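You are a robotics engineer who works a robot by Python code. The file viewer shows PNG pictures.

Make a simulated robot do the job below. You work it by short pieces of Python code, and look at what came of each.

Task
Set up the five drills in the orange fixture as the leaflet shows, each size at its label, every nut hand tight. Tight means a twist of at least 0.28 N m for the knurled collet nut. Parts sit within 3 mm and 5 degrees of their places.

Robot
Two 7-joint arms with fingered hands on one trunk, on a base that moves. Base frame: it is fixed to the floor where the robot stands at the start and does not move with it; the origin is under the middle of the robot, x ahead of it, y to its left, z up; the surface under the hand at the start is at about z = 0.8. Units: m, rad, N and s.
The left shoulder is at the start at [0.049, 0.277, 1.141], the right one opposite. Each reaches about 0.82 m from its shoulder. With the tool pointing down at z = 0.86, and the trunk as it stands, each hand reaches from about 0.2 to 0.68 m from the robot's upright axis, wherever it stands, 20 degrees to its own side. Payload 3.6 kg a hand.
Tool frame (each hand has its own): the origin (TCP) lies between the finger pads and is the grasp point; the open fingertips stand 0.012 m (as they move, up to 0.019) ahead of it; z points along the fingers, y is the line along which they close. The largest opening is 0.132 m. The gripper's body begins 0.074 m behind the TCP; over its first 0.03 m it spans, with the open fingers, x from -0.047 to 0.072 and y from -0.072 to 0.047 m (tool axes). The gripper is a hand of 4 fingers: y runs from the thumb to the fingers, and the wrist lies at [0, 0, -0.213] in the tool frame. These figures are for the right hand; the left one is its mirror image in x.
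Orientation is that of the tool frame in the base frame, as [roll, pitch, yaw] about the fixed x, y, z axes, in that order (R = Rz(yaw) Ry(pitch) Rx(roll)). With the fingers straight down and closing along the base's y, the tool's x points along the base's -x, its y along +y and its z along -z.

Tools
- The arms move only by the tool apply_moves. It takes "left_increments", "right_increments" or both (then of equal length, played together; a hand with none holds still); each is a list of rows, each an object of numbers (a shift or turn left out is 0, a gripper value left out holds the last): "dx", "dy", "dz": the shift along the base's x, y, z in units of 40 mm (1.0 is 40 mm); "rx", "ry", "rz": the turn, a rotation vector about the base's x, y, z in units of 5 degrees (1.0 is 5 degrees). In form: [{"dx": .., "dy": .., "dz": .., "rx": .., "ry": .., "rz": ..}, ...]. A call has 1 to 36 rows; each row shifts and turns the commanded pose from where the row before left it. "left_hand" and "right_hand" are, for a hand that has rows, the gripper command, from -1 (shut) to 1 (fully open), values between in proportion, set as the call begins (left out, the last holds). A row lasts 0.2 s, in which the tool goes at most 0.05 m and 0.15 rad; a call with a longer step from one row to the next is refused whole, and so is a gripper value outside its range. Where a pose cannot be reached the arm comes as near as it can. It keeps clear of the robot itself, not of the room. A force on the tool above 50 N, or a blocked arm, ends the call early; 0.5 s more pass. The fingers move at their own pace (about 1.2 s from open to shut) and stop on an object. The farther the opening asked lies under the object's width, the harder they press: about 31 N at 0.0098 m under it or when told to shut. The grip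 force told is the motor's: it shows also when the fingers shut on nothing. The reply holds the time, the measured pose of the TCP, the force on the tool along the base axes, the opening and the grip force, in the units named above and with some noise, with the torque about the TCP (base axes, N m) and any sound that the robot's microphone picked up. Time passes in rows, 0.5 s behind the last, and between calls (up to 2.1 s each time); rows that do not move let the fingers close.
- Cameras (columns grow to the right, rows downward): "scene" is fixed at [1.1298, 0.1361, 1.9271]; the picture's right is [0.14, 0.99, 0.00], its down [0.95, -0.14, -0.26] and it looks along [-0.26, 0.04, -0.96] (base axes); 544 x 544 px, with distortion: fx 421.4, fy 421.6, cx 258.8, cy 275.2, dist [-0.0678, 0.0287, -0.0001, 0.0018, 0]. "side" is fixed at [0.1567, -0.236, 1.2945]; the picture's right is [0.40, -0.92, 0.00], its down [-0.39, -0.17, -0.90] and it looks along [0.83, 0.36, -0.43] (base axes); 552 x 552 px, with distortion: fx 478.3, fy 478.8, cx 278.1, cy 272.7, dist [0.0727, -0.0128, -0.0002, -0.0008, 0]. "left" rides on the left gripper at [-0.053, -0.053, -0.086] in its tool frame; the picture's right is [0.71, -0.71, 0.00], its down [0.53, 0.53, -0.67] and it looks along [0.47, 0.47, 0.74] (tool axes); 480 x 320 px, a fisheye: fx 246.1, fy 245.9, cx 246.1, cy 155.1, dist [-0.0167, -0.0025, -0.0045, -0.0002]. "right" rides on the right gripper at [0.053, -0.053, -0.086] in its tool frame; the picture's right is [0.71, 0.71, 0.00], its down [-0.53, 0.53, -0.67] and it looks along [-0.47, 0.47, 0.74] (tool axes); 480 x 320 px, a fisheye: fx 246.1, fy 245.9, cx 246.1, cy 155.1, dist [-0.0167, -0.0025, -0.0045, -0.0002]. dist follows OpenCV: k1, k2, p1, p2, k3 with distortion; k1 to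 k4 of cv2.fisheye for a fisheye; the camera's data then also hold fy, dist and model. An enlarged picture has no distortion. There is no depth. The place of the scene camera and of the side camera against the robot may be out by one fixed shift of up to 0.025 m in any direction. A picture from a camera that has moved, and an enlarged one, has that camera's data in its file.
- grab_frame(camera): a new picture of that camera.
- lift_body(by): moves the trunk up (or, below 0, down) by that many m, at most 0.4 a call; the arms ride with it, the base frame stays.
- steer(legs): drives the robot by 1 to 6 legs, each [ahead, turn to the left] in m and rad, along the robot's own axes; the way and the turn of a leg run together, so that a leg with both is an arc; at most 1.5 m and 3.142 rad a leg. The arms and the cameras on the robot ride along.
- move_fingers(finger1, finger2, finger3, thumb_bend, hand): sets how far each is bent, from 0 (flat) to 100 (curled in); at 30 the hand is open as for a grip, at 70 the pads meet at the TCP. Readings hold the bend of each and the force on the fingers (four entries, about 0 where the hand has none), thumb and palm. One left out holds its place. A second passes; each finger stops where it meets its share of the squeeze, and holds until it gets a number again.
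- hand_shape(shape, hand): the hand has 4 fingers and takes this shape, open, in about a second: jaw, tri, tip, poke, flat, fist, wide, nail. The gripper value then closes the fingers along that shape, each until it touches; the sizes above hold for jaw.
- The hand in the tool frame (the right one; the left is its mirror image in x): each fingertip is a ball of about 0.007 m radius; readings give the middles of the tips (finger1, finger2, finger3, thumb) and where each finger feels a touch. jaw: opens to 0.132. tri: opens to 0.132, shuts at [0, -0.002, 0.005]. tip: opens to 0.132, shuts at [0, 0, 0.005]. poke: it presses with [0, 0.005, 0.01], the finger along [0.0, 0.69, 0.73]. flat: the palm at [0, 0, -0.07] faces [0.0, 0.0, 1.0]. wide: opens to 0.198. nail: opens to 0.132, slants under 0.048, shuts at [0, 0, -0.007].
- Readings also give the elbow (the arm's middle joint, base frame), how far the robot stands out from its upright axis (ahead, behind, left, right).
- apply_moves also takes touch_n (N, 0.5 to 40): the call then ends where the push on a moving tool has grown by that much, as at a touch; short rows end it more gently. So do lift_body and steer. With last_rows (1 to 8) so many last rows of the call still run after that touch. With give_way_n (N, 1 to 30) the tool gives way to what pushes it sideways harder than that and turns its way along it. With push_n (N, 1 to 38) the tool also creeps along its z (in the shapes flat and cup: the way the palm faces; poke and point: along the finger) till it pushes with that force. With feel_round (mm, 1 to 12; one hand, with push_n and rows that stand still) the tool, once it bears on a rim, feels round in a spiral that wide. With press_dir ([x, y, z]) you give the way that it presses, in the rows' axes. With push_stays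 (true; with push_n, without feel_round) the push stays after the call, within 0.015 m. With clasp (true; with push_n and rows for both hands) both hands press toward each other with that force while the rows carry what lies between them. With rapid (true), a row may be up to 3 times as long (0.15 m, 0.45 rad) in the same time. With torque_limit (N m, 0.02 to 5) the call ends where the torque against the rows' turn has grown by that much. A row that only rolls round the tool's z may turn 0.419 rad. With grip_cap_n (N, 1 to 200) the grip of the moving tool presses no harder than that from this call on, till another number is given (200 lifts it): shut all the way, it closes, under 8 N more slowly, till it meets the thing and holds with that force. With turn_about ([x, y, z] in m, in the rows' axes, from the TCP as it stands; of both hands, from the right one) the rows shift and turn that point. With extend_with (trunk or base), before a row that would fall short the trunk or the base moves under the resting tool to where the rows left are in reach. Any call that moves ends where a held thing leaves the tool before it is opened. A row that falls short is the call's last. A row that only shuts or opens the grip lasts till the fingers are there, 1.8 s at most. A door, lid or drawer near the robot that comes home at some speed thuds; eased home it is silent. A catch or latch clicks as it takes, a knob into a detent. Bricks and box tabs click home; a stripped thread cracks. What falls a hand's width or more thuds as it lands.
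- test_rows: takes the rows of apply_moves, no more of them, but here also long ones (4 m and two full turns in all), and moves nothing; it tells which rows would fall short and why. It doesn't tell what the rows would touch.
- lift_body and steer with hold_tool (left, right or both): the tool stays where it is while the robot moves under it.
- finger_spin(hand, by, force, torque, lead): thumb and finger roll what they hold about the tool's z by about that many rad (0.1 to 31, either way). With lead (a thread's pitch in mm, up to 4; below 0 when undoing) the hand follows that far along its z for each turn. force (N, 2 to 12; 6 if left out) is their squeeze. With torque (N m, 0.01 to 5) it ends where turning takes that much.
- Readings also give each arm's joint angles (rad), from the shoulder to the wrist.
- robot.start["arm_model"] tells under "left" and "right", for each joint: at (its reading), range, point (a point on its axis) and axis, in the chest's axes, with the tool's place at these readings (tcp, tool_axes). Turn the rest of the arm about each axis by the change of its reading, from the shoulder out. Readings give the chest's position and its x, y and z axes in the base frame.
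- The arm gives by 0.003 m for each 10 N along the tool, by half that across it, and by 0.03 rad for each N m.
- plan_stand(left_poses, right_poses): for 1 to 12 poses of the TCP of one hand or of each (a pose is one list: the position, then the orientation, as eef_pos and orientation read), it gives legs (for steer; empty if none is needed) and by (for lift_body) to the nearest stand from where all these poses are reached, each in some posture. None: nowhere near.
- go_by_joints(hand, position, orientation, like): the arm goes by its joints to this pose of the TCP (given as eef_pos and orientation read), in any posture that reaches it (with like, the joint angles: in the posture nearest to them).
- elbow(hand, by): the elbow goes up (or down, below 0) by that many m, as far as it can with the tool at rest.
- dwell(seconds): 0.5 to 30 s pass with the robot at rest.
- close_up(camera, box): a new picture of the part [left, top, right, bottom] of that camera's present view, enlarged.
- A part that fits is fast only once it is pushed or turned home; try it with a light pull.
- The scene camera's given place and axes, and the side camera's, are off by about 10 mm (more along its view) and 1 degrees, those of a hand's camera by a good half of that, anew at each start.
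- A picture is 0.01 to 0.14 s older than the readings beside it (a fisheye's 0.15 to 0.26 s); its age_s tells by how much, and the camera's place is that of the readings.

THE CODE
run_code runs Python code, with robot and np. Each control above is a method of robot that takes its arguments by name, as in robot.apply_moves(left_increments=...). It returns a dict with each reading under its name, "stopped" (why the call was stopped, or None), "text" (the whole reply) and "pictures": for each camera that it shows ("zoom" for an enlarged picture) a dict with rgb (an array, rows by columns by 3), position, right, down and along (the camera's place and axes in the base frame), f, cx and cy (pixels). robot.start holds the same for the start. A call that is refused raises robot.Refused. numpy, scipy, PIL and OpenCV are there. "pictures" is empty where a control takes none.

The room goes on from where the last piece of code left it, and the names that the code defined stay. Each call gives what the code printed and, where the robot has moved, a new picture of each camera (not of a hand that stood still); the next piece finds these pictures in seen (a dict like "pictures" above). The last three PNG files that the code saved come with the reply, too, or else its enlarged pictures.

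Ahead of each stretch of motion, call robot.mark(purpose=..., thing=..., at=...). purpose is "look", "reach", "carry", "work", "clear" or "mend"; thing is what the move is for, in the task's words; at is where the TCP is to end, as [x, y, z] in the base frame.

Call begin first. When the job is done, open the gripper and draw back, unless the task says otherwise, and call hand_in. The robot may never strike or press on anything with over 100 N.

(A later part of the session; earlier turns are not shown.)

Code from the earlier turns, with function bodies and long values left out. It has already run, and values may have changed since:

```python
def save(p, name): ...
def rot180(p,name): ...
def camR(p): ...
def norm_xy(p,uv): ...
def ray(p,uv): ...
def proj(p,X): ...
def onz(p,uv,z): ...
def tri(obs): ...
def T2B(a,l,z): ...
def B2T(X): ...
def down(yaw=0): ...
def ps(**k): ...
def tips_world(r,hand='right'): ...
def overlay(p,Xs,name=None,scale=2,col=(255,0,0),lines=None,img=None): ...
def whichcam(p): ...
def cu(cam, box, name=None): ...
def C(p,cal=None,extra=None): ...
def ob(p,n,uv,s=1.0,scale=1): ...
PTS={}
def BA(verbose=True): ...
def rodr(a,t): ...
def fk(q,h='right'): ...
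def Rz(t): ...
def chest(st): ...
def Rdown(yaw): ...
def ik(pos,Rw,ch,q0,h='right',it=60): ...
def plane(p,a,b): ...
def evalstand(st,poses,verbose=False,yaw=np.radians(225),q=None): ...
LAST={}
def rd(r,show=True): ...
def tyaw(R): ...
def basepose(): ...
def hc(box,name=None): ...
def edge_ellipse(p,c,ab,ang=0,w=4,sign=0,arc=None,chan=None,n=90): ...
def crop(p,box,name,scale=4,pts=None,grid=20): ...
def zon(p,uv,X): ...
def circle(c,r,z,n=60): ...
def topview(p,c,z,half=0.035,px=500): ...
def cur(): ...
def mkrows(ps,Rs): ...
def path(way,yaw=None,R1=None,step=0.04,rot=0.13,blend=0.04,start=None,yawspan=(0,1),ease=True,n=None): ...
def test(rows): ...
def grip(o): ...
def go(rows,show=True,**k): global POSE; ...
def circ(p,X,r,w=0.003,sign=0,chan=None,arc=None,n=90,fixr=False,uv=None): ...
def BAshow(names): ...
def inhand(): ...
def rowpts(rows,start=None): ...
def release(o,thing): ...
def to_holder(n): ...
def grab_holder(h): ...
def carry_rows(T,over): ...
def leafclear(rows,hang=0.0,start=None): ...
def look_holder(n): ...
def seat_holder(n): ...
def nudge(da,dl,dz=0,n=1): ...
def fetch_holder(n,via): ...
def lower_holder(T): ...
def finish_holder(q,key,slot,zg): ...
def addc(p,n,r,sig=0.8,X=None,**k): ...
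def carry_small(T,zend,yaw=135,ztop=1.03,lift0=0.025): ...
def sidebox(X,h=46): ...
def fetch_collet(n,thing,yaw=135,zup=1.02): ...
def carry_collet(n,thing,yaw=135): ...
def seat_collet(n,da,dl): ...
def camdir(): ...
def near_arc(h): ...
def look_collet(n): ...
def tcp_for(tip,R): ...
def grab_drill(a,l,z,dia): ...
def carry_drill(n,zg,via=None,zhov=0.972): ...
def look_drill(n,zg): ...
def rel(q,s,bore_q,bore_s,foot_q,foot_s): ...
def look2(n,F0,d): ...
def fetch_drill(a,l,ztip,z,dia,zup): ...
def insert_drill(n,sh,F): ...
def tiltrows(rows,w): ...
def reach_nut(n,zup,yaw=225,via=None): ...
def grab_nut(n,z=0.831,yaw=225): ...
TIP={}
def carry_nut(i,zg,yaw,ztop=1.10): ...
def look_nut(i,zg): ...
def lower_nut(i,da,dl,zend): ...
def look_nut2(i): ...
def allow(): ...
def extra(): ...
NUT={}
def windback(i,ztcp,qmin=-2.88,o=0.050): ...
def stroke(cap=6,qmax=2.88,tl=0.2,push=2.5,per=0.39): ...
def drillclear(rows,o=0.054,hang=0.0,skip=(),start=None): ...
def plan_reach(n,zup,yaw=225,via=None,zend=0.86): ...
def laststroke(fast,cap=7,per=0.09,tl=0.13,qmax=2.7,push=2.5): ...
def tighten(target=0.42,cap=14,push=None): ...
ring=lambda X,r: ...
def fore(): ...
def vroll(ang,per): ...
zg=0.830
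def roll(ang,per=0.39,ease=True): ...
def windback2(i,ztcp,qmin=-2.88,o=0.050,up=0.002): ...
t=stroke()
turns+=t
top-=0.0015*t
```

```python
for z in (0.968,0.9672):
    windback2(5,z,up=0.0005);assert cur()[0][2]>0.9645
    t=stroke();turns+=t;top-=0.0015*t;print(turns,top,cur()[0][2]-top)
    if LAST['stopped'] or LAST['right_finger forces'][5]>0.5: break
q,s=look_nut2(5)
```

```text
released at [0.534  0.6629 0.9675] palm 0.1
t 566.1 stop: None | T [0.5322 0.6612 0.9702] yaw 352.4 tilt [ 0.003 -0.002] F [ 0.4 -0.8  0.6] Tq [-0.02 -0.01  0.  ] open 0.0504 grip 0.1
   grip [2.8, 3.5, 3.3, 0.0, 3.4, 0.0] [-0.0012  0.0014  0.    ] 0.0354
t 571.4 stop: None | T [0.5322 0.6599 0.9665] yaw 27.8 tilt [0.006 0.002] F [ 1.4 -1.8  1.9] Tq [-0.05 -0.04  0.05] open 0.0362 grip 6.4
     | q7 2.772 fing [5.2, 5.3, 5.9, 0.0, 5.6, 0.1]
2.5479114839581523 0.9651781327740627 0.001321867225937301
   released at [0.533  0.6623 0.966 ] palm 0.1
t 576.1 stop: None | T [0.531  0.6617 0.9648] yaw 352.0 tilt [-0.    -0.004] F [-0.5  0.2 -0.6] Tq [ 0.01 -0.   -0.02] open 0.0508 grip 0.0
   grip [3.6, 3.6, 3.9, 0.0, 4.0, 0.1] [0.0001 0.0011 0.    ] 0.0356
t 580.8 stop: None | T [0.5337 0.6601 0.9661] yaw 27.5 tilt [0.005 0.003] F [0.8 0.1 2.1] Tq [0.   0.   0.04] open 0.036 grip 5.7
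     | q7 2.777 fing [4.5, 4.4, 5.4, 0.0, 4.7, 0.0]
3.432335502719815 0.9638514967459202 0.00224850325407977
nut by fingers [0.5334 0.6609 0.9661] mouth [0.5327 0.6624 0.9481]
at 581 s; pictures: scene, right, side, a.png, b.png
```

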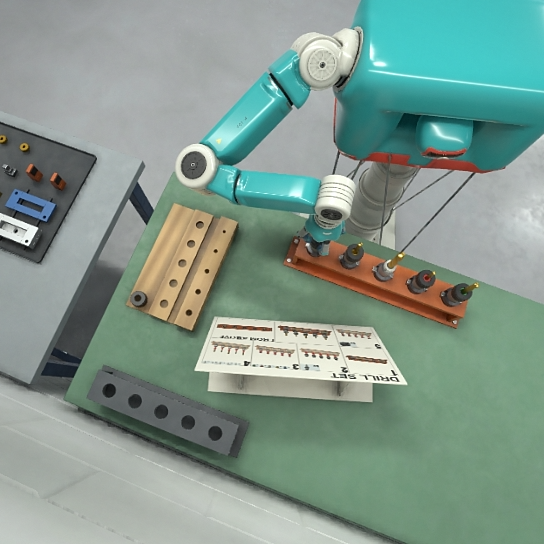

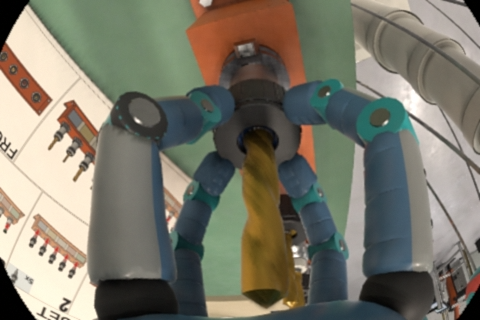

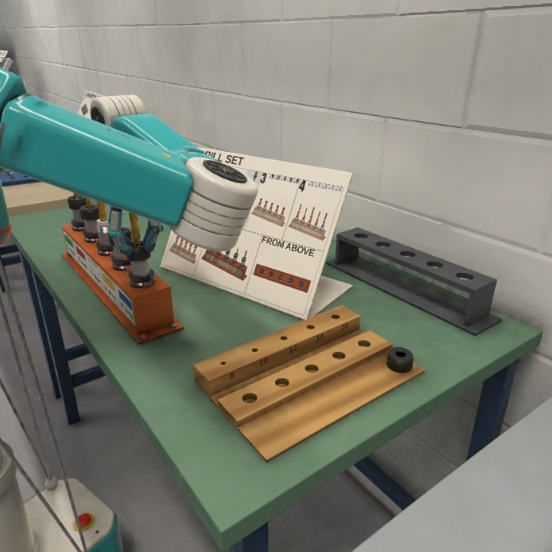

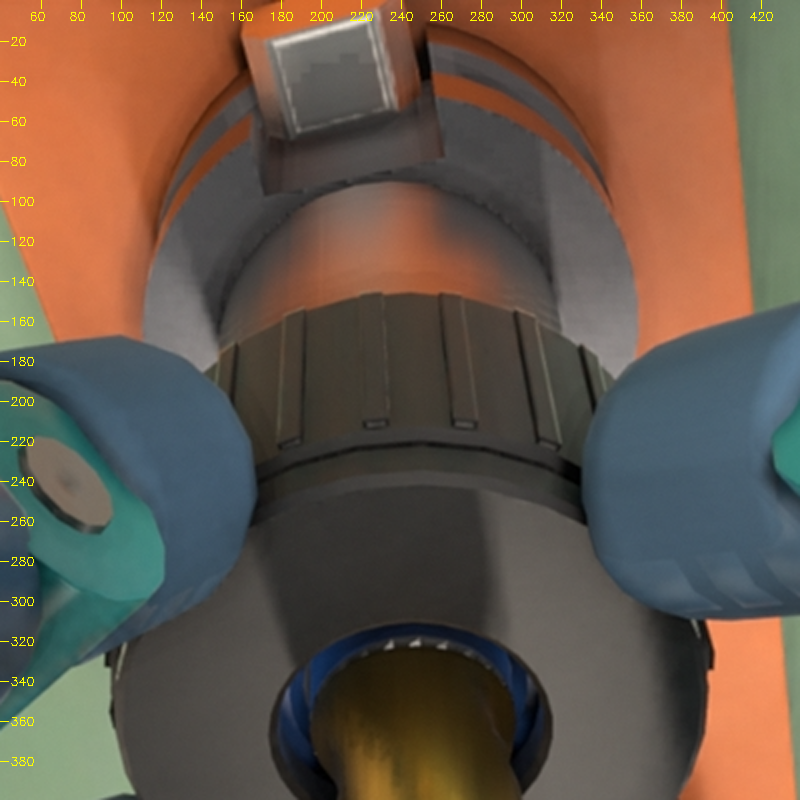

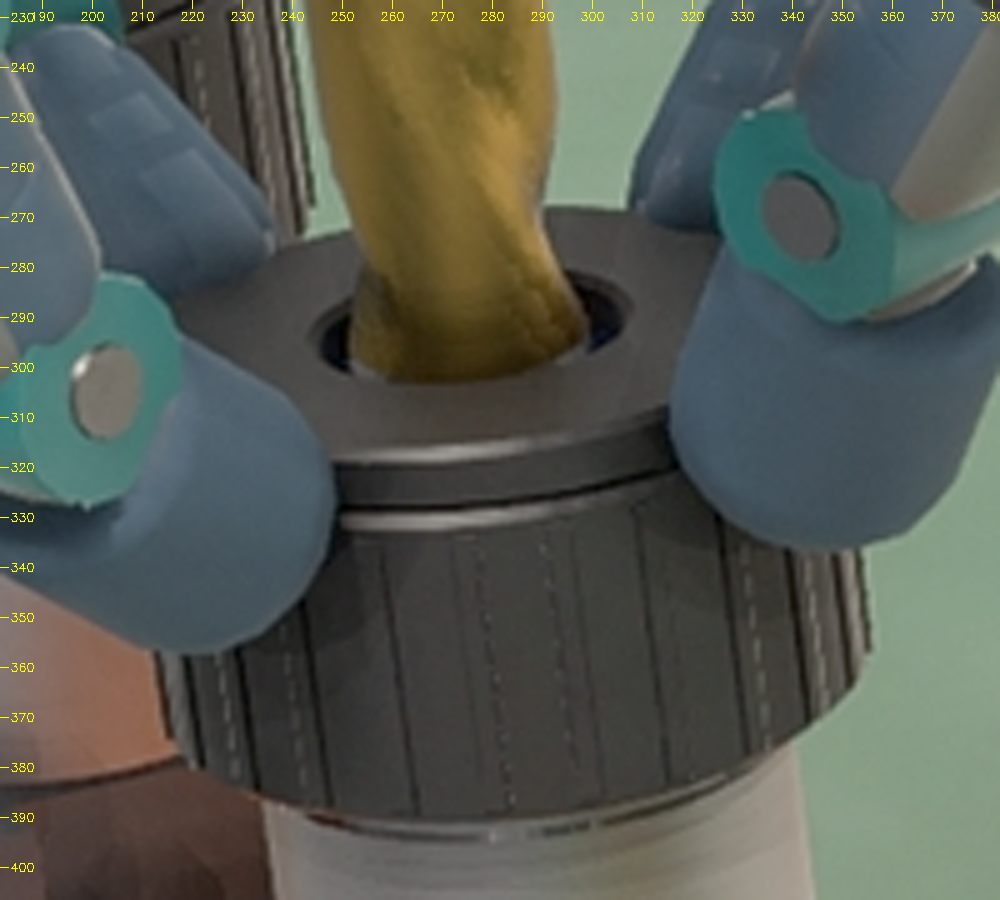

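```python
windback2(5,0.9655,qmin=-2.7,up=0.0);print('palm',LAST['right_finger forces'])
t=laststroke(2.9,cap=12,per=0.08,tl=0.22,qmax=2.6);turns+=t;top-=0.0015*t;print(turns,top,cur()[0][2]-top);fore()
if LAST['stopped'] and 'torque' in LAST['stopped'] and LAST['right_finger forces'][5]<3:
    t0=LAST['right_ft_torque'][2]
    go(vroll(0.7,0.02),grip_cap_n=14,torque_limit=0.46-t0);extra()
    if LAST['stopped']: go(vroll(0.045,0.018)+[{}]);extra()
q,s=look_nut2(5)
```

```text
released at [0.5319 0.6605 0.9655] palm 0.0
t 585.5 stop: None | T [0.5348 0.661  0.9658] yaw 341.3 tilt [ 0.004 -0.002] F [-1.1 -0.7 -0.4] Tq [-0.02 -0.    0.  ] open 0.051 grip 0.0
palm [0.0, 0.1, 0.0, 0.0, 0.0, 0.1]
   grip [8.3, 8.4, 7.0, 0.1, 7.1, 0.0] [0.002  0.0001 0.    ] 0.0372 [0.01, -0.03, 0.08]
t 592.2 stop: stopped in row 22 (right hand): the torque grew by the amount asked; the commanded pose is now the measured one | T [0.5327 0.6635 0.9656] yaw 117.6 tilt [-0.002  0.006] F [-1.8  0.1  2.3] Tq [-0.03  0.03  0.14] open 0.0371 grip 12.0
    stopped in row 22 (right hand): the torque grew by the amount asked; the commanded pose is now the measured one | q7 1.237 fing [11.8, 11.6, 10.3, 0.1, 10.9, 0.0]
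4.043649639135785 0.9629345255412962 0.002665474458703798
   elbow [0.5461 0.3765 1.1394] forearm axis to tips 0.144 leaf 0.386
t 602.0 stop: stopped in row 31 (right hand): the torque grew by the amount asked; the commanded pose is now the measured one | T [0.5318 0.6627 0.9692] yaw 84.2 tilt [0.006 0.002] F [-0.7 -1.2  2.3] Tq [-0.05  0.01  0.26] open 0.0352 grip 13.6
    stopped in row 31 (right hand): the torque grew by the amount asked; the commanded pose is now the measured one | q7 1.831 fing [12.1, 10.4, 11.0, 0.0, 10.1, 0.0]
t 602.9 stop: None | T [0.5318 0.6627 0.9692] yaw 82.3 tilt [0.005 0.001] F [-1.8  0.9  4. ] Tq [-0.04 -0.01  0.52] open 0.0355 grip 13.9
     | q7 1.862 fing [12.6, 10.6, 12.0, 0.0, 11.4, 0.1]
nut by fingers [0.5311 0.6625 0.9692] mouth [0.5327 0.6624 0.9481]
at 603 s; pictures: scene, right, side, a.png, b.png
```

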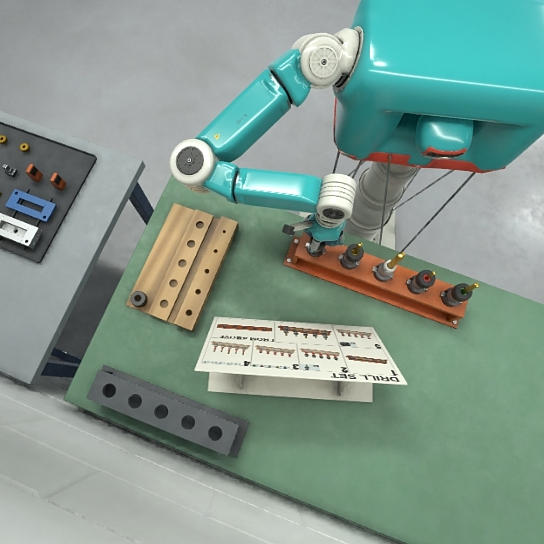

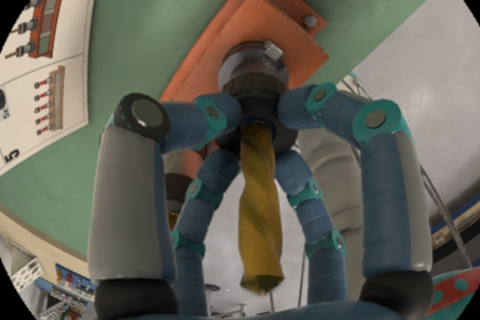

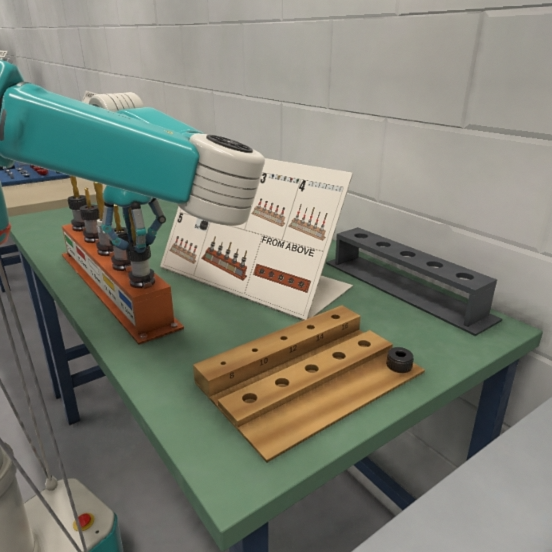

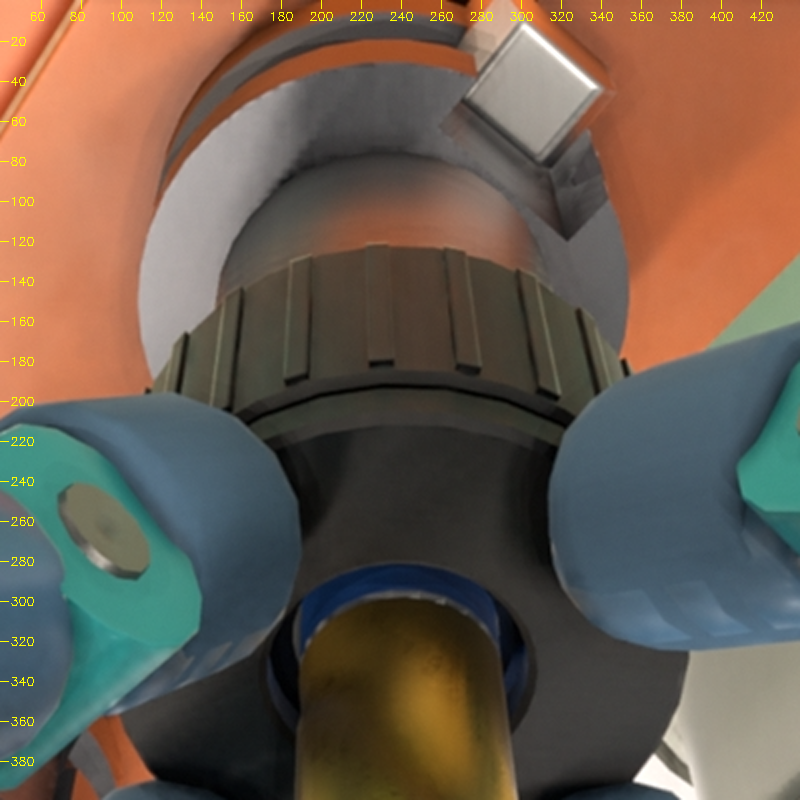

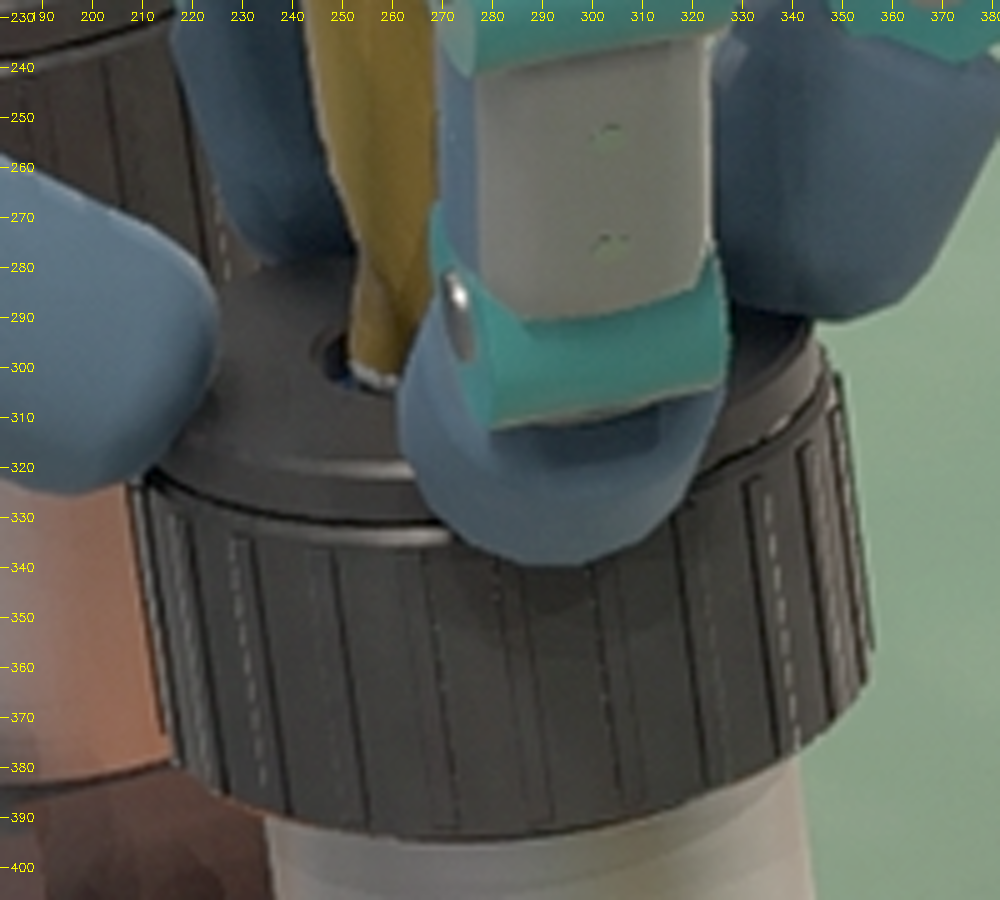

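```python
print(LAST['right_touch'],LAST['right_fingertips'])
for yw in (225,200,180):
  for ze in (0.90,0.86,0.831):
    cb=B2T(PTS['n5']);c=B2T(cur()[0])
    rows=path([(c[0],c[1],1.075),(0.62,0.47,1.06),(cb[0],cb[1],0.96),(cb[0],cb[1],ze)],yaw=yw,blend=[0.02,0.07,0.05],yawspan=(0.1,0.8),rot=0.145)
    print(yw,ze,leafclear(rows,0.012),drillclear(rows,0.051));test(rows)
  break
```

```text
[[0.0204, 0.002, 0.0104], [-0.0026, 0.019, 0.0097], [-0.0185, -0.0024, 0.0099], [0.0033, -0.019, 0.0094]] [[0.022, 0.0004, 0.0041], [-0.0003, 0.0202, 0.004], [-0.0215, -0.0005, 0.0035], [0.0001, -0.019, 0.0029]]
225 0.9 0.131 {1: 0.29, 2: 0.199, 3: 0.11, 4: 0.021, 5: 0.015}
27 rows: every row is in reach
right fingertips at the last pose, as now bent (base frame): [[0.862, -0.162, 0.895], [0.845, -0.187, 0.895], [0.82, -0.173, 0.895], [0.836, -0.149, 0.896]]
225 0.86 0.119 {1: 0.29, 2: 0.199, 3: 0.11, 4: 0.021, 5: 0.015}
27 rows: every row is in reach
right fingertips at the last pose, as now bent (base frame): [[0.862, -0.162, 0.855], [0.845, -0.187, 0.855], [0.82, -0.173, 0.855], [0.836, -0.149, 0.856]]
225 0.831 0.111 {1: 0.29, 2: 0.199, 3: 0.11, 4: 0.021, 5: 0.015}
27 rows: right hand would fall short: row 26 (row 26: the arm is stretched; short by 0.016 m and 0.0 rad; the last pose is in reach with the trunk moved by -0.05 m; with extend_with the robot looks for a place from which the rows are in reach)
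right fingertips at the last pose, as now bent (base frame): [[0.861, -0.162, 0.826], [0.845, -0.187, 0.826], [0.82, -0.172, 0.826], [0.836, -0.149, 0.827]]
at 603 s; pictures: scene, side
```

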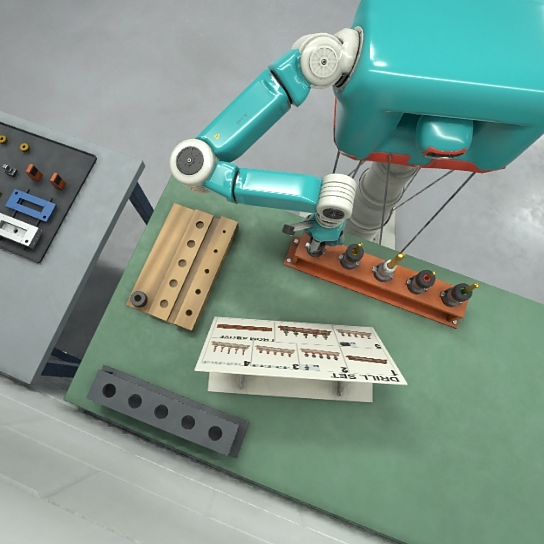

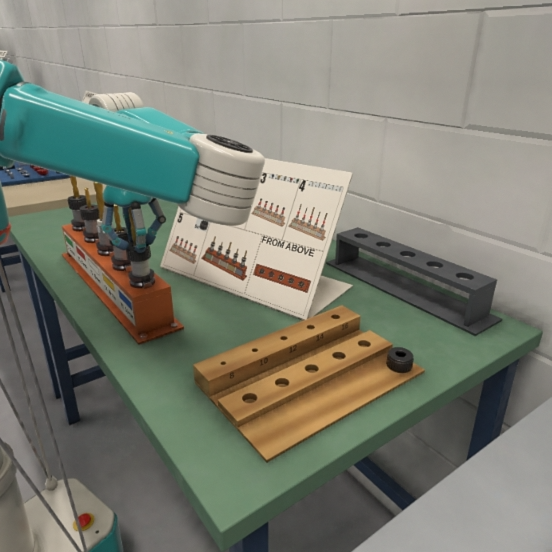

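```python
release(0.051,'collet nut on T5')
cb=B2T(PTS['n5']);c=B2T(cur()[0])
rows=path([(c[0],c[1],1.078),(0.62,0.47,1.06),(cb[0],cb[1],0.97),(cb[0],cb[1],0.922)],yaw=225,blend=[0.02,0.07,0.04],yawspan=(0.1,0.8),rot=0.145)
test(rows);print(drillclear(rows,0.051));assert min(drillclear(rows,0.051).values())>0.01
robot.mark(purpose='reach',thing='collet nut',at=list(T2B(cb[0],cb[1],0.8325)))
go(rows)
rd(robot.lift_body(by=-0.07));fore()
q=hc([185,30,325,190]);u,Y,r,px=circ(q,PTS['n5'],0.009,0.003,1);print(B2T(Y),r,len(px),cb)
crop(q,(40,20,440,440),'a.png',2,list(px))
```

```text
t 604.9 stop: None | T [0.5316 0.663  0.9675] yaw 82.8 tilt [0.006 0.   ] F [ 0.2  0.  -0.2] Tq [0.   0.01 0.03] open 0.0503 grip 0.1
27 rows: every row is in reach
right fingertips at the last pose, as now bent (base frame): [[0.872, -0.16, 0.916], [0.848, -0.198, 0.918], [0.81, -0.175, 0.918], [0.833, -0.136, 0.917]]
{1: 0.29, 2: 0.199, 3: 0.11, 4: 0.021, 5: 0.014}
t 610.6 stop: None | T [0.815  0.2735 0.9231] yaw 223.2 tilt [-0.008 -0.006] F [-0.1  0.3 -0.2] Tq [-0.    0.01  0.01] open 0.0503 grip 0.1
t 612.0 stop: None | T [0.8123 0.2722 0.8529] yaw 223.2 tilt [-0.005 -0.006] F [-0.6 -0.7  0.5] Tq [-0.03 -0.02  0.02] open 0.0503 grip 0.0
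   elbow [0.5361 0.3349 1.1229] forearm axis to tips 0.340 leaf 0.400
[0.8115 0.2713 0.8312] 0.009446113817396302 85 [0.8122 0.2726 0.8312]
at 612 s; pictures: scene, right, left, side, a.png
```

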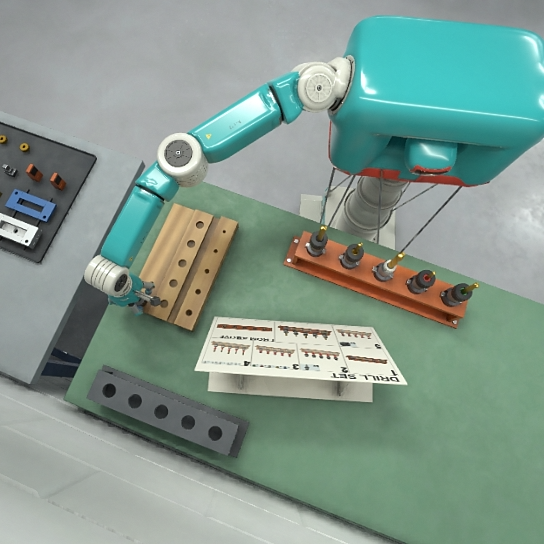

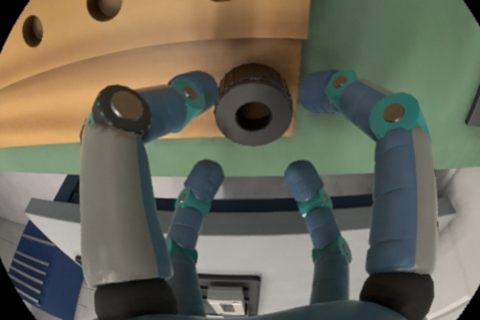

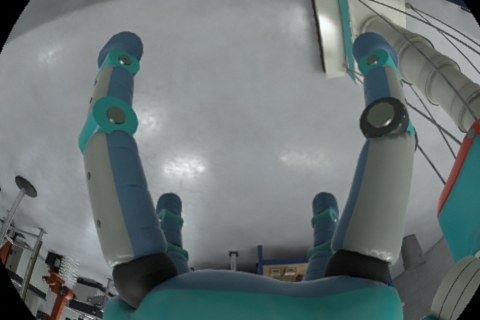

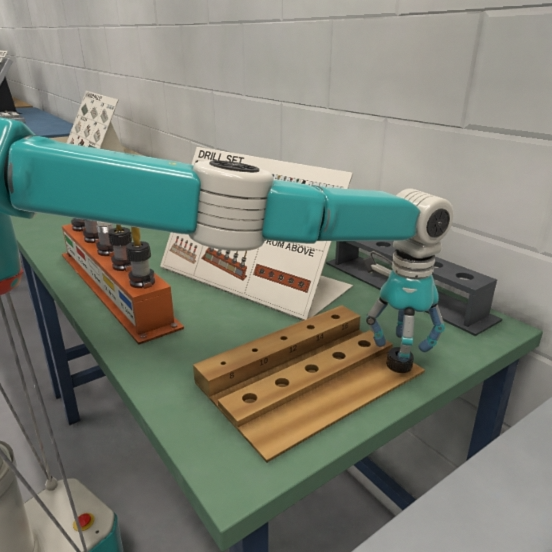

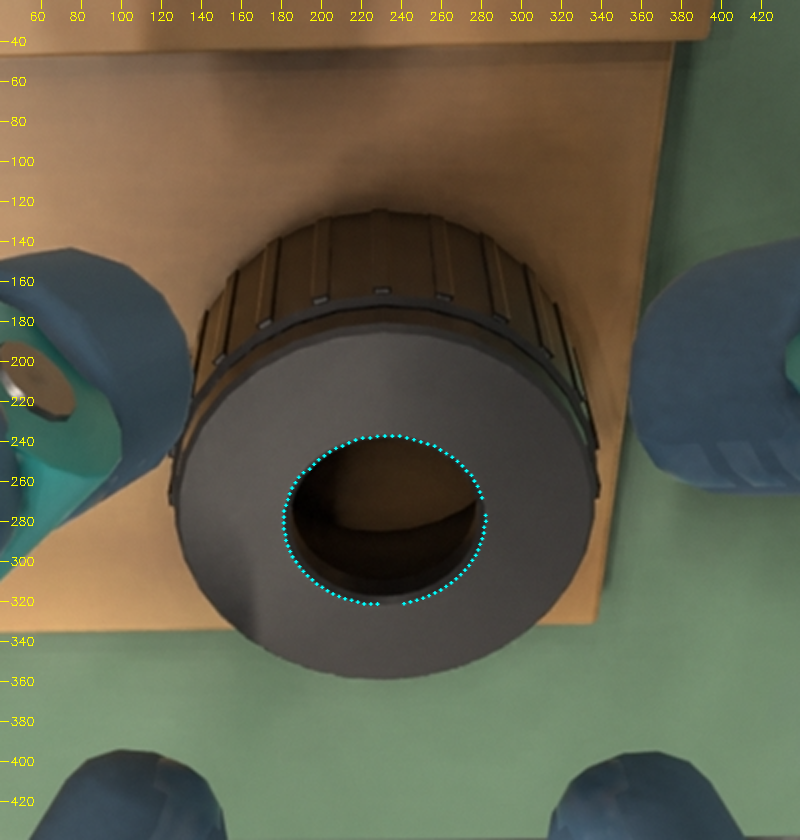

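```python
rd(robot.lift_body(by=float(0.8319-cur()[0][2])))
assert 0.830<cur()[0][2]<0.8328
go([{},{},{}],right_hand=-1,grip_cap_n=11)
print(LAST['right_finger forces'],inhand(),LAST['right_touch'],LAST['right_fingertips'])
zg=cur()[0][2];print(zg)
q=hc([185,50,325,190]);crop(q,(40,20,440,440),'a.png',2)
```

```text
t 613.0 stop: None | T [0.8125 0.273  0.8325] yaw 223.2 tilt [-0.005 -0.006] F [ 1.3  0.3 -0.4] Tq [-0.02 -0.02  0.  ] open 0.0503 grip 0.0
t 614.3 stop: None | T [0.8123 0.2731 0.832 ] yaw 223.2 tilt [-0.008 -0.006] F [ 0.9  1.3 -0.3] Tq [-0.01  0.02 -0.02] open 0.0343 grip 10.5
[9.9, 10.1, 8.5, 0.0, 10.5, 0.1] [-0.0001  0.0004  0.    ] [[0.0201, 0.0002, 0.0054], [0.0, 0.0199, 0.0059], [-0.02, -0.0001, 0.0063], [0.0001, -0.0202, 0.0051]] [[0.0233, 0.0006, 0.0048], [0.0, 0.0241, 0.005], [-0.0235, -0.0002, 0.0051], [-0.0005, -0.0233, 0.0045]]
0.832
at 614 s; pictures: scene, right, left, side, a.png
```

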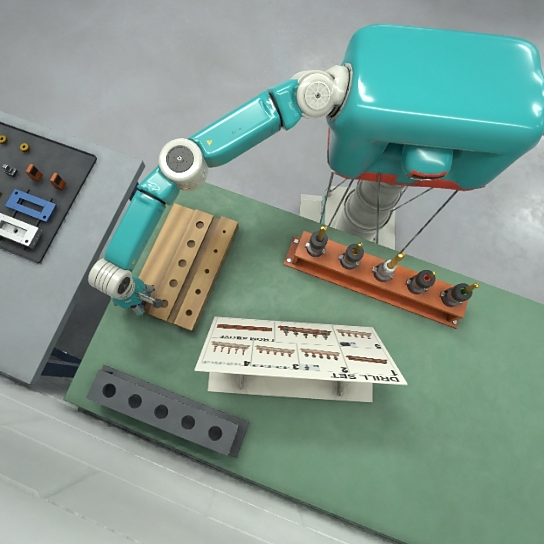

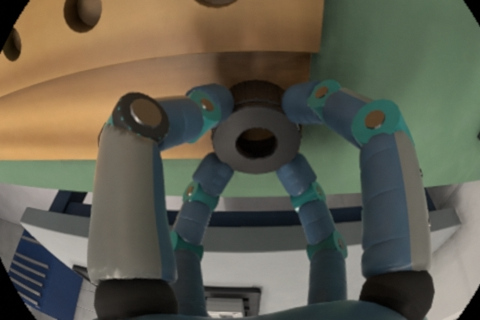

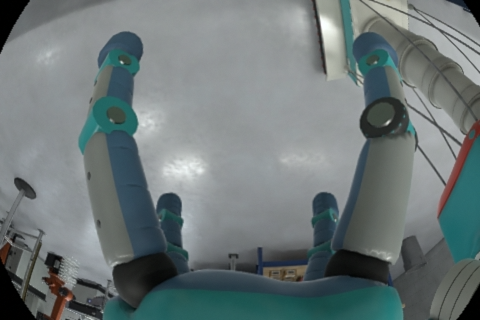

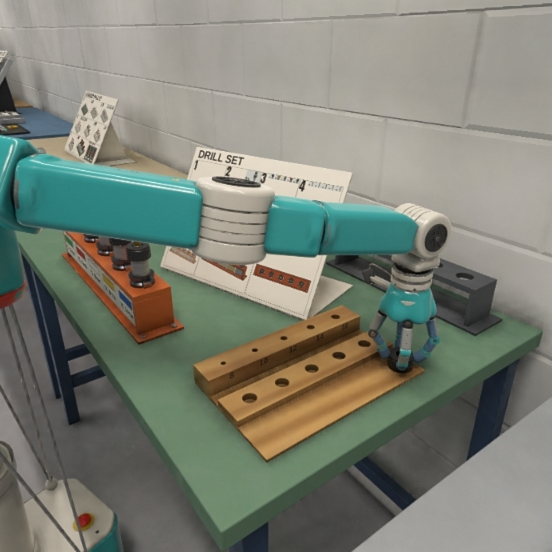

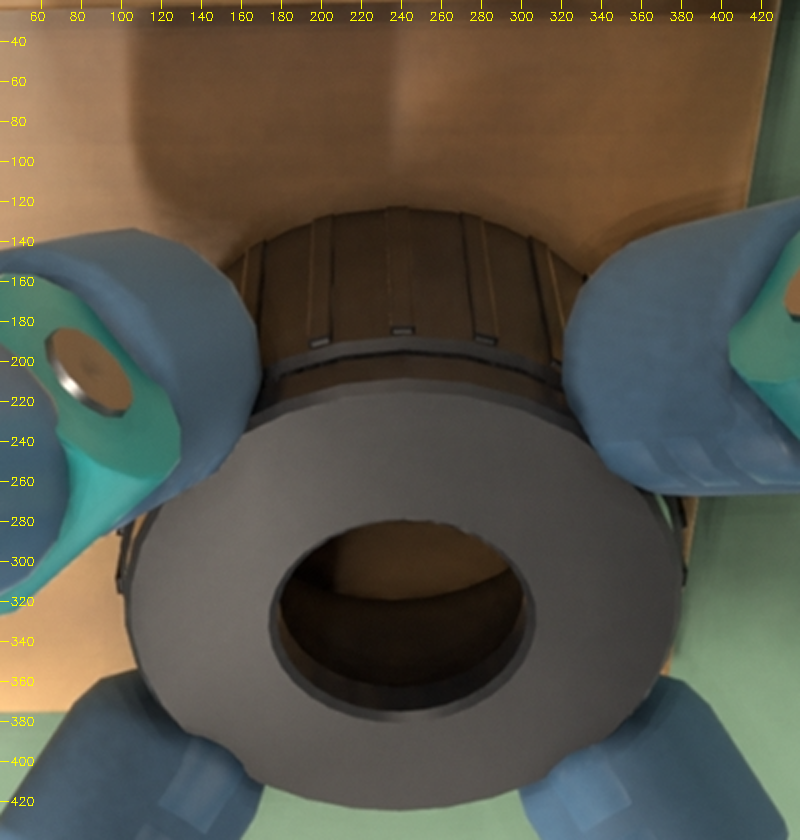

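```python
zg=0.8305;T=B2T(TIP[3]);robot.mark(purpose='carry',thing='collet nut',at=list(T2B(T[0],T[1],0.974)))
rd(robot.lift_body(by=0.09));assert LAST['right_opening']>0.03
c=B2T(cur()[0]);off=B2T(Rdown(np.radians(315))@inhand());hang=zg-0.8075;ze=T[2]+0.006+hang
rows=path([(c[0]-0.02,c[1]+0.01,0.98),(0.60,0.50,1.10),(T[0]-off[0],T[1]-off[1],1.112),(T[0]-off[0],T[1]-off[1],ze)],yaw=315,blend=[0.04,0.06,0.02],yawspan=(0.2,0.85),rot=0.145)
test(rows+nudge(0,0,0.97-ze,3));dc=drillclear(rows,0.04,hang);print(leafclear(rows,hang),dc,drillclear(rows[:-3],0.04,hang))
assert leafclear(rows,hang)>0.025 and min(dc[4],dc[5])>0.015
go(rows);fore()
q,s=look_nut(3,zg)
```

```text
t 616.0 stop: None | T [0.8117 0.2732 0.9201] yaw 223.3 tilt [-0.003 -0.002] F [-0.5 -0.9 -0.7] Tq [-0.01  0.03  0.  ] open 0.0343 grip 10.9
24 rows: every row is in reach
right fingertips at the last pose, as now bent (base frame): [[0.875, 0.488, 0.967], [0.904, 0.471, 0.967], [0.887, 0.441, 0.967], [0.859, 0.458, 0.967]]
0.139 {1: 0.146, 2: 0.075, 3: -0.004, 4: 0.06, 5: 0.044} {1: 0.197, 2: 0.131, 3: 0.044, 4: 0.06, 5: 0.044}
t 620.7 stop: None | T [0.534  0.8434 1.0738] yaw 315.0 tilt [0.003 0.001] F [-0.2  0.5 -1.4] Tq [0.01 0.   0.01] open 0.0343 grip 11.0
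   elbow [0.6096 0.5623 1.2615] forearm axis to tips 0.242 leaf 0.347
nut by fingers [0.5345 0.8434 1.0738] tip [0.533  0.8416 1.0427] [1.527, 0.572, -1.155, 1.932, -1.506, 1.667, -1.993]
nut hole [0.5347 0.8421 1.0745] 0.008504575795132198 56
at 621 s; pictures: scene, right, left, side, a.png, b.png
```

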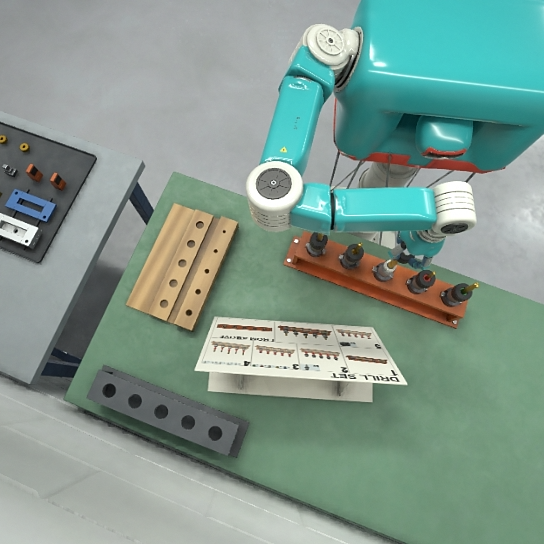

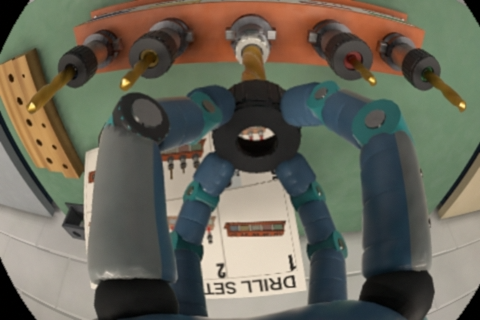

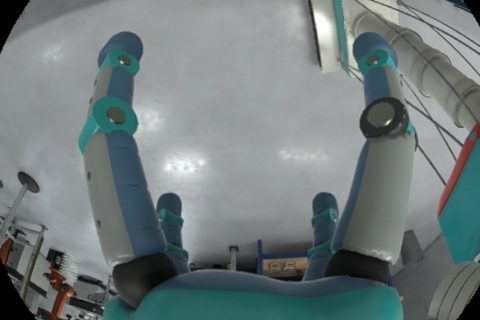

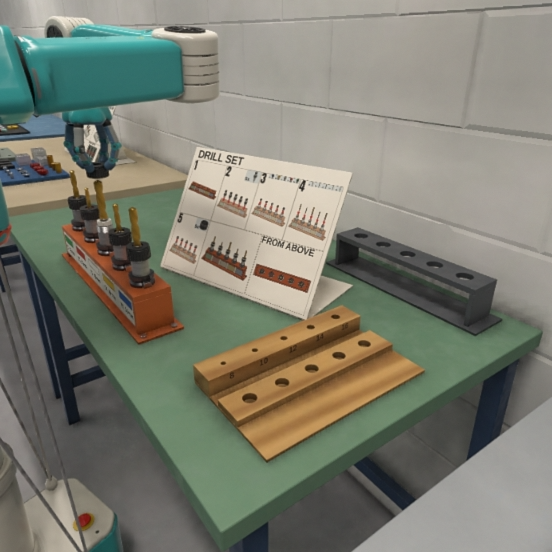

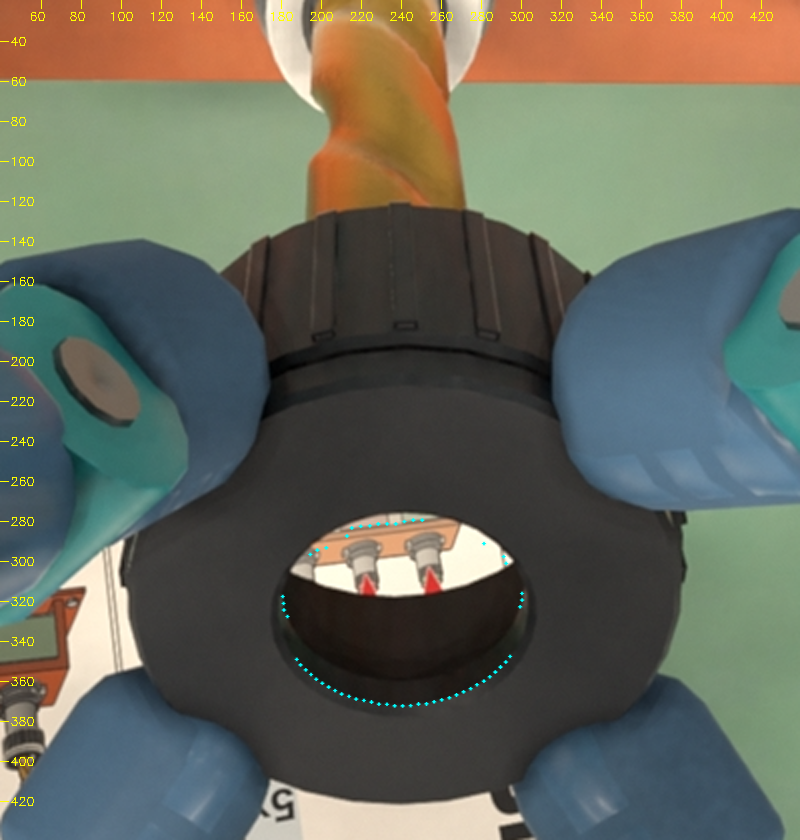

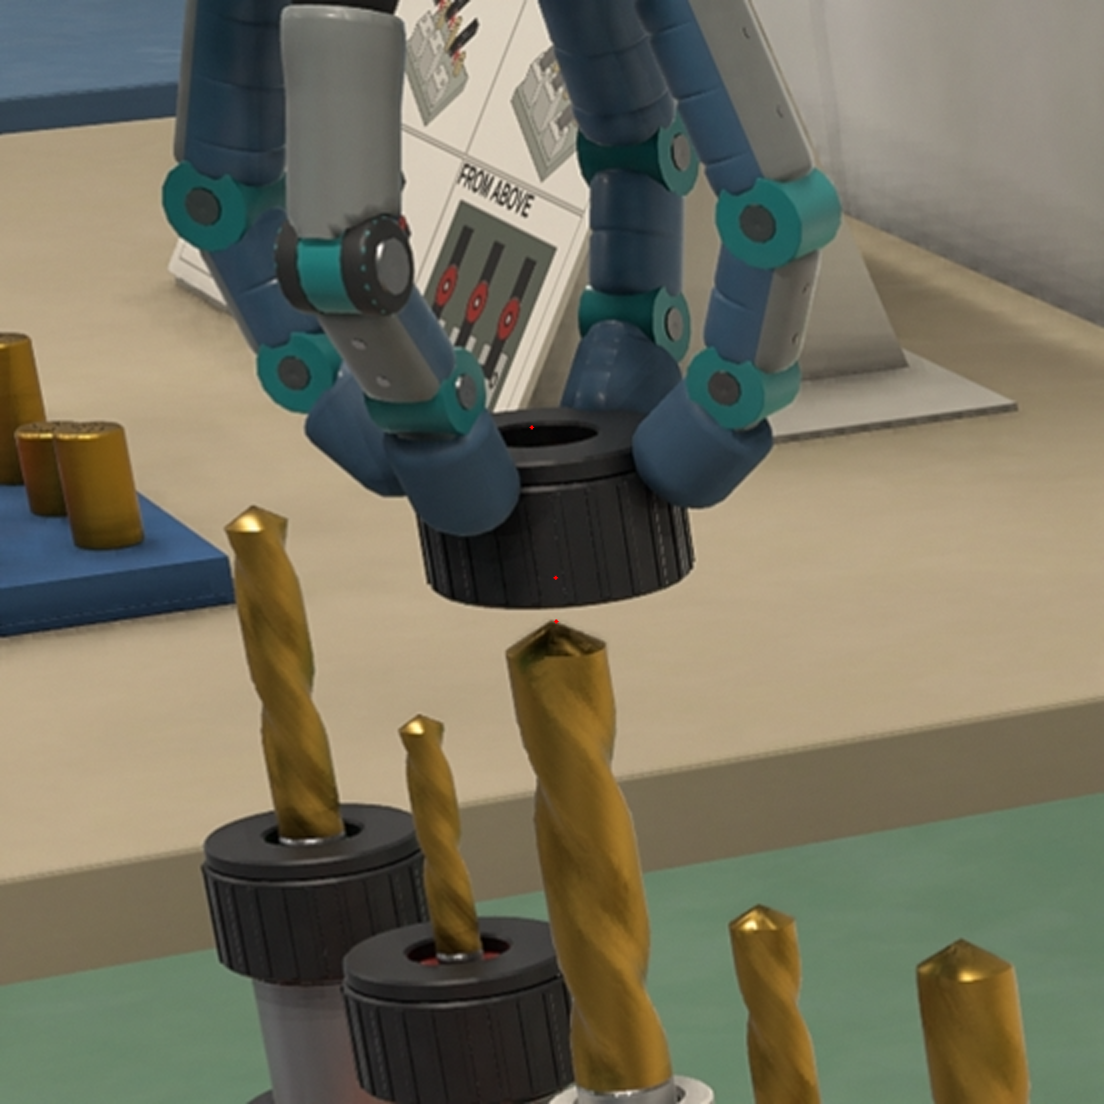

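```python
go(nudge(-0.002,-0.001,-0.004)+nudge(0,0,-0.022,5),touch_n=3)
def look3():
    q=hc([190,45,320,215]);crop(q,(80,0,400,400),'a.png',3)
    p,R=cur();s=cu('side',sidebox(p-[0,0,0.02],46));s2=dict(s,rgb=np.clip(255*(s['rgb']/255.)**0.7,0,255).astype(np.uint8));crop(s2,(170,130,390,390),'b.png',4,grid=10)
    return q,s
q,s=look3()
```

```text
t 622.4 stop: None | T [0.5328 0.8406 1.0488] yaw 315.0 tilt [0.003 0.001] F [ 0.5  0.4 -1.8] Tq [-0.    0.01 -0.01] open 0.0343 grip 11.3
at 622 s; pictures: scene, right, side, a.png, b.png
```

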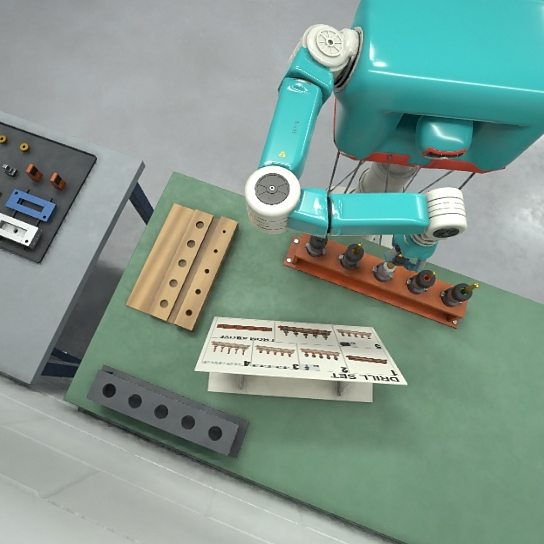

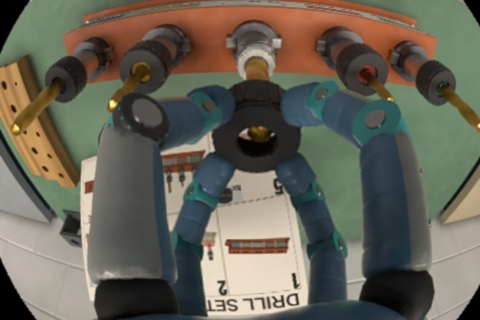

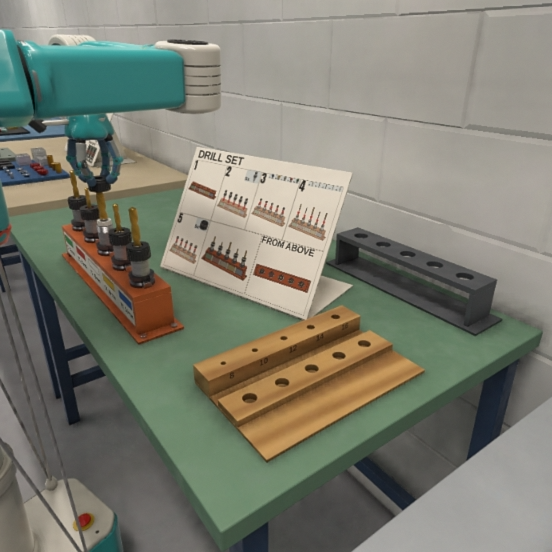

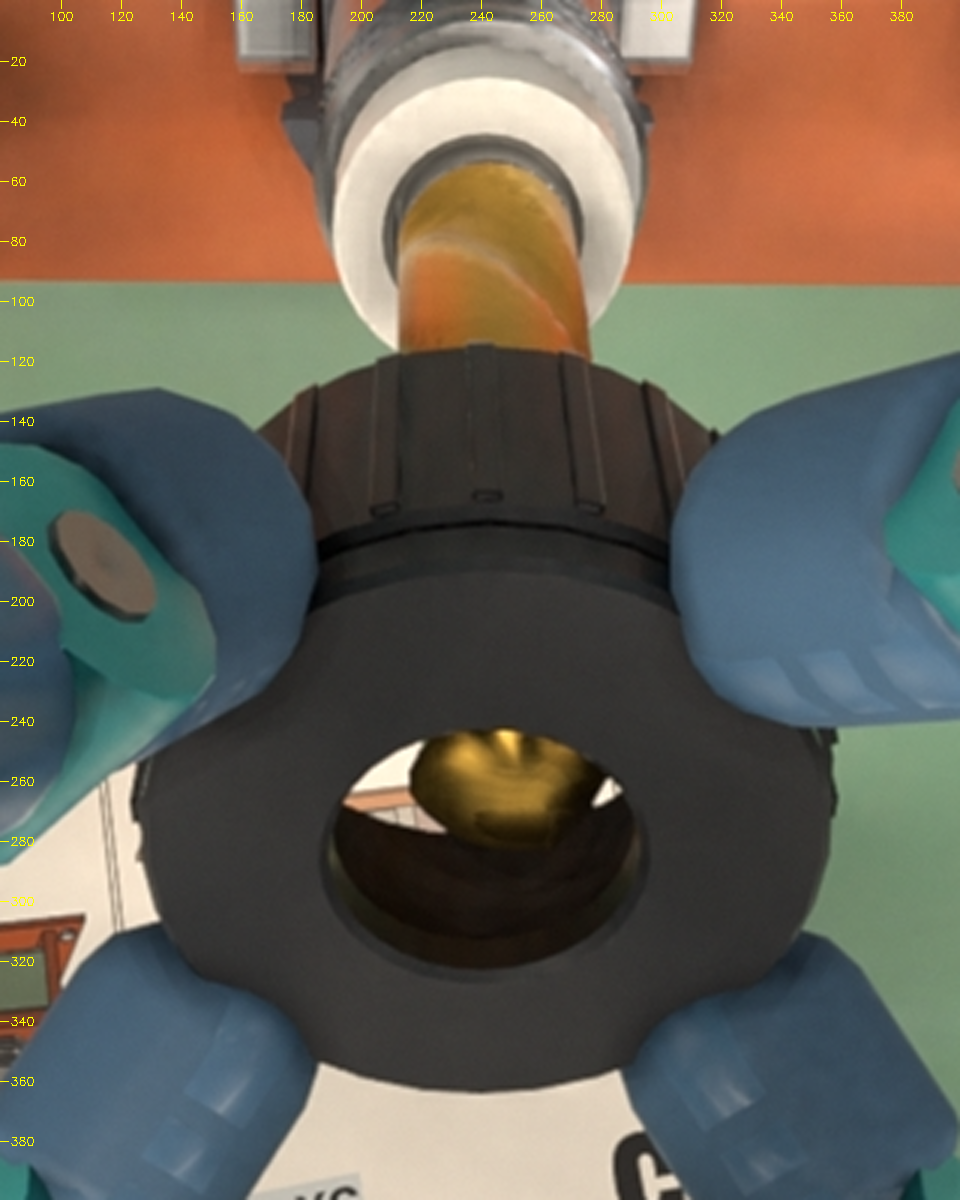

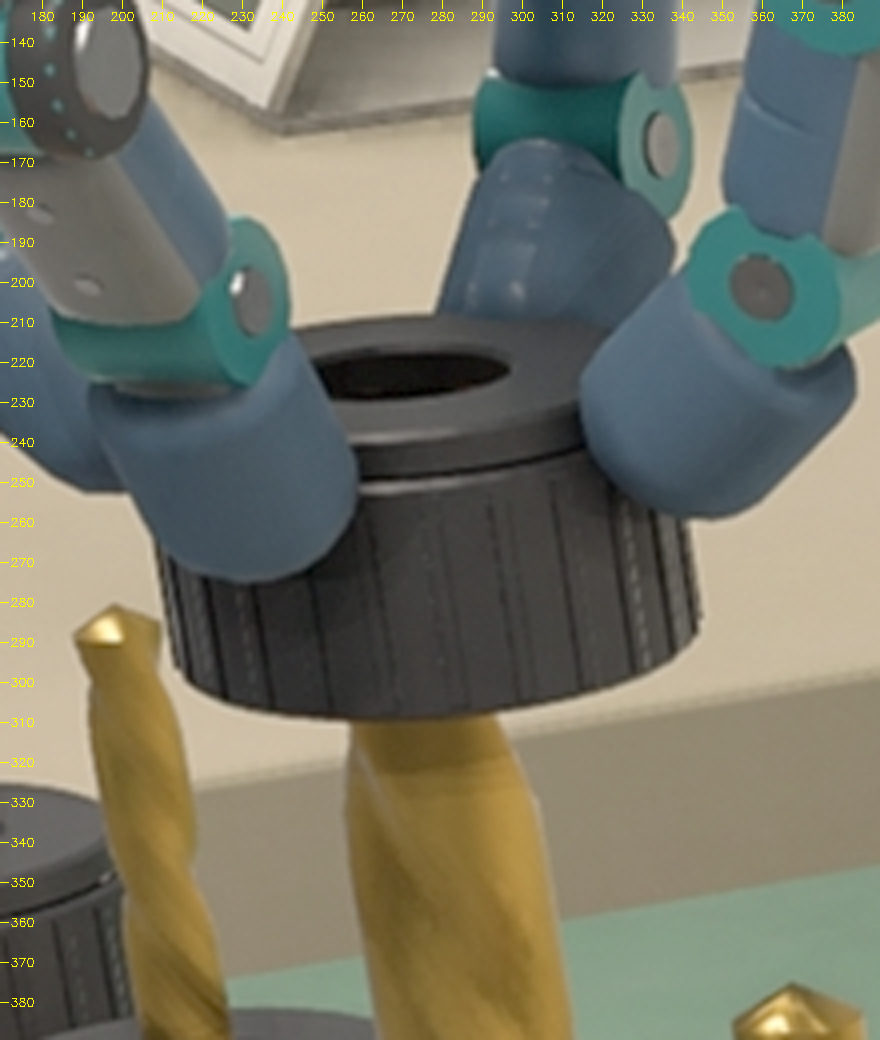

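```python
go(nudge(-0.0013,0.0008,-0.001)+nudge(0,0,-0.012,4)+nudge(0,0,-0.03,6),touch_n=4)
print(LAST['right_finger forces'])
q,s=look3()
```

```text
t 625.1 stop: None | T [0.5309 0.8412 1.0038] yaw 315.0 tilt [0.003 0.001] F [-0.3  0.4 -0.4] Tq [-0.03  0.02 -0.02] open 0.0343 grip 10.8
[9.2, 9.3, 8.7, 0.1, 8.7, 0.0]
at 625 s; pictures: scene, right, side, a.png, b.png
```

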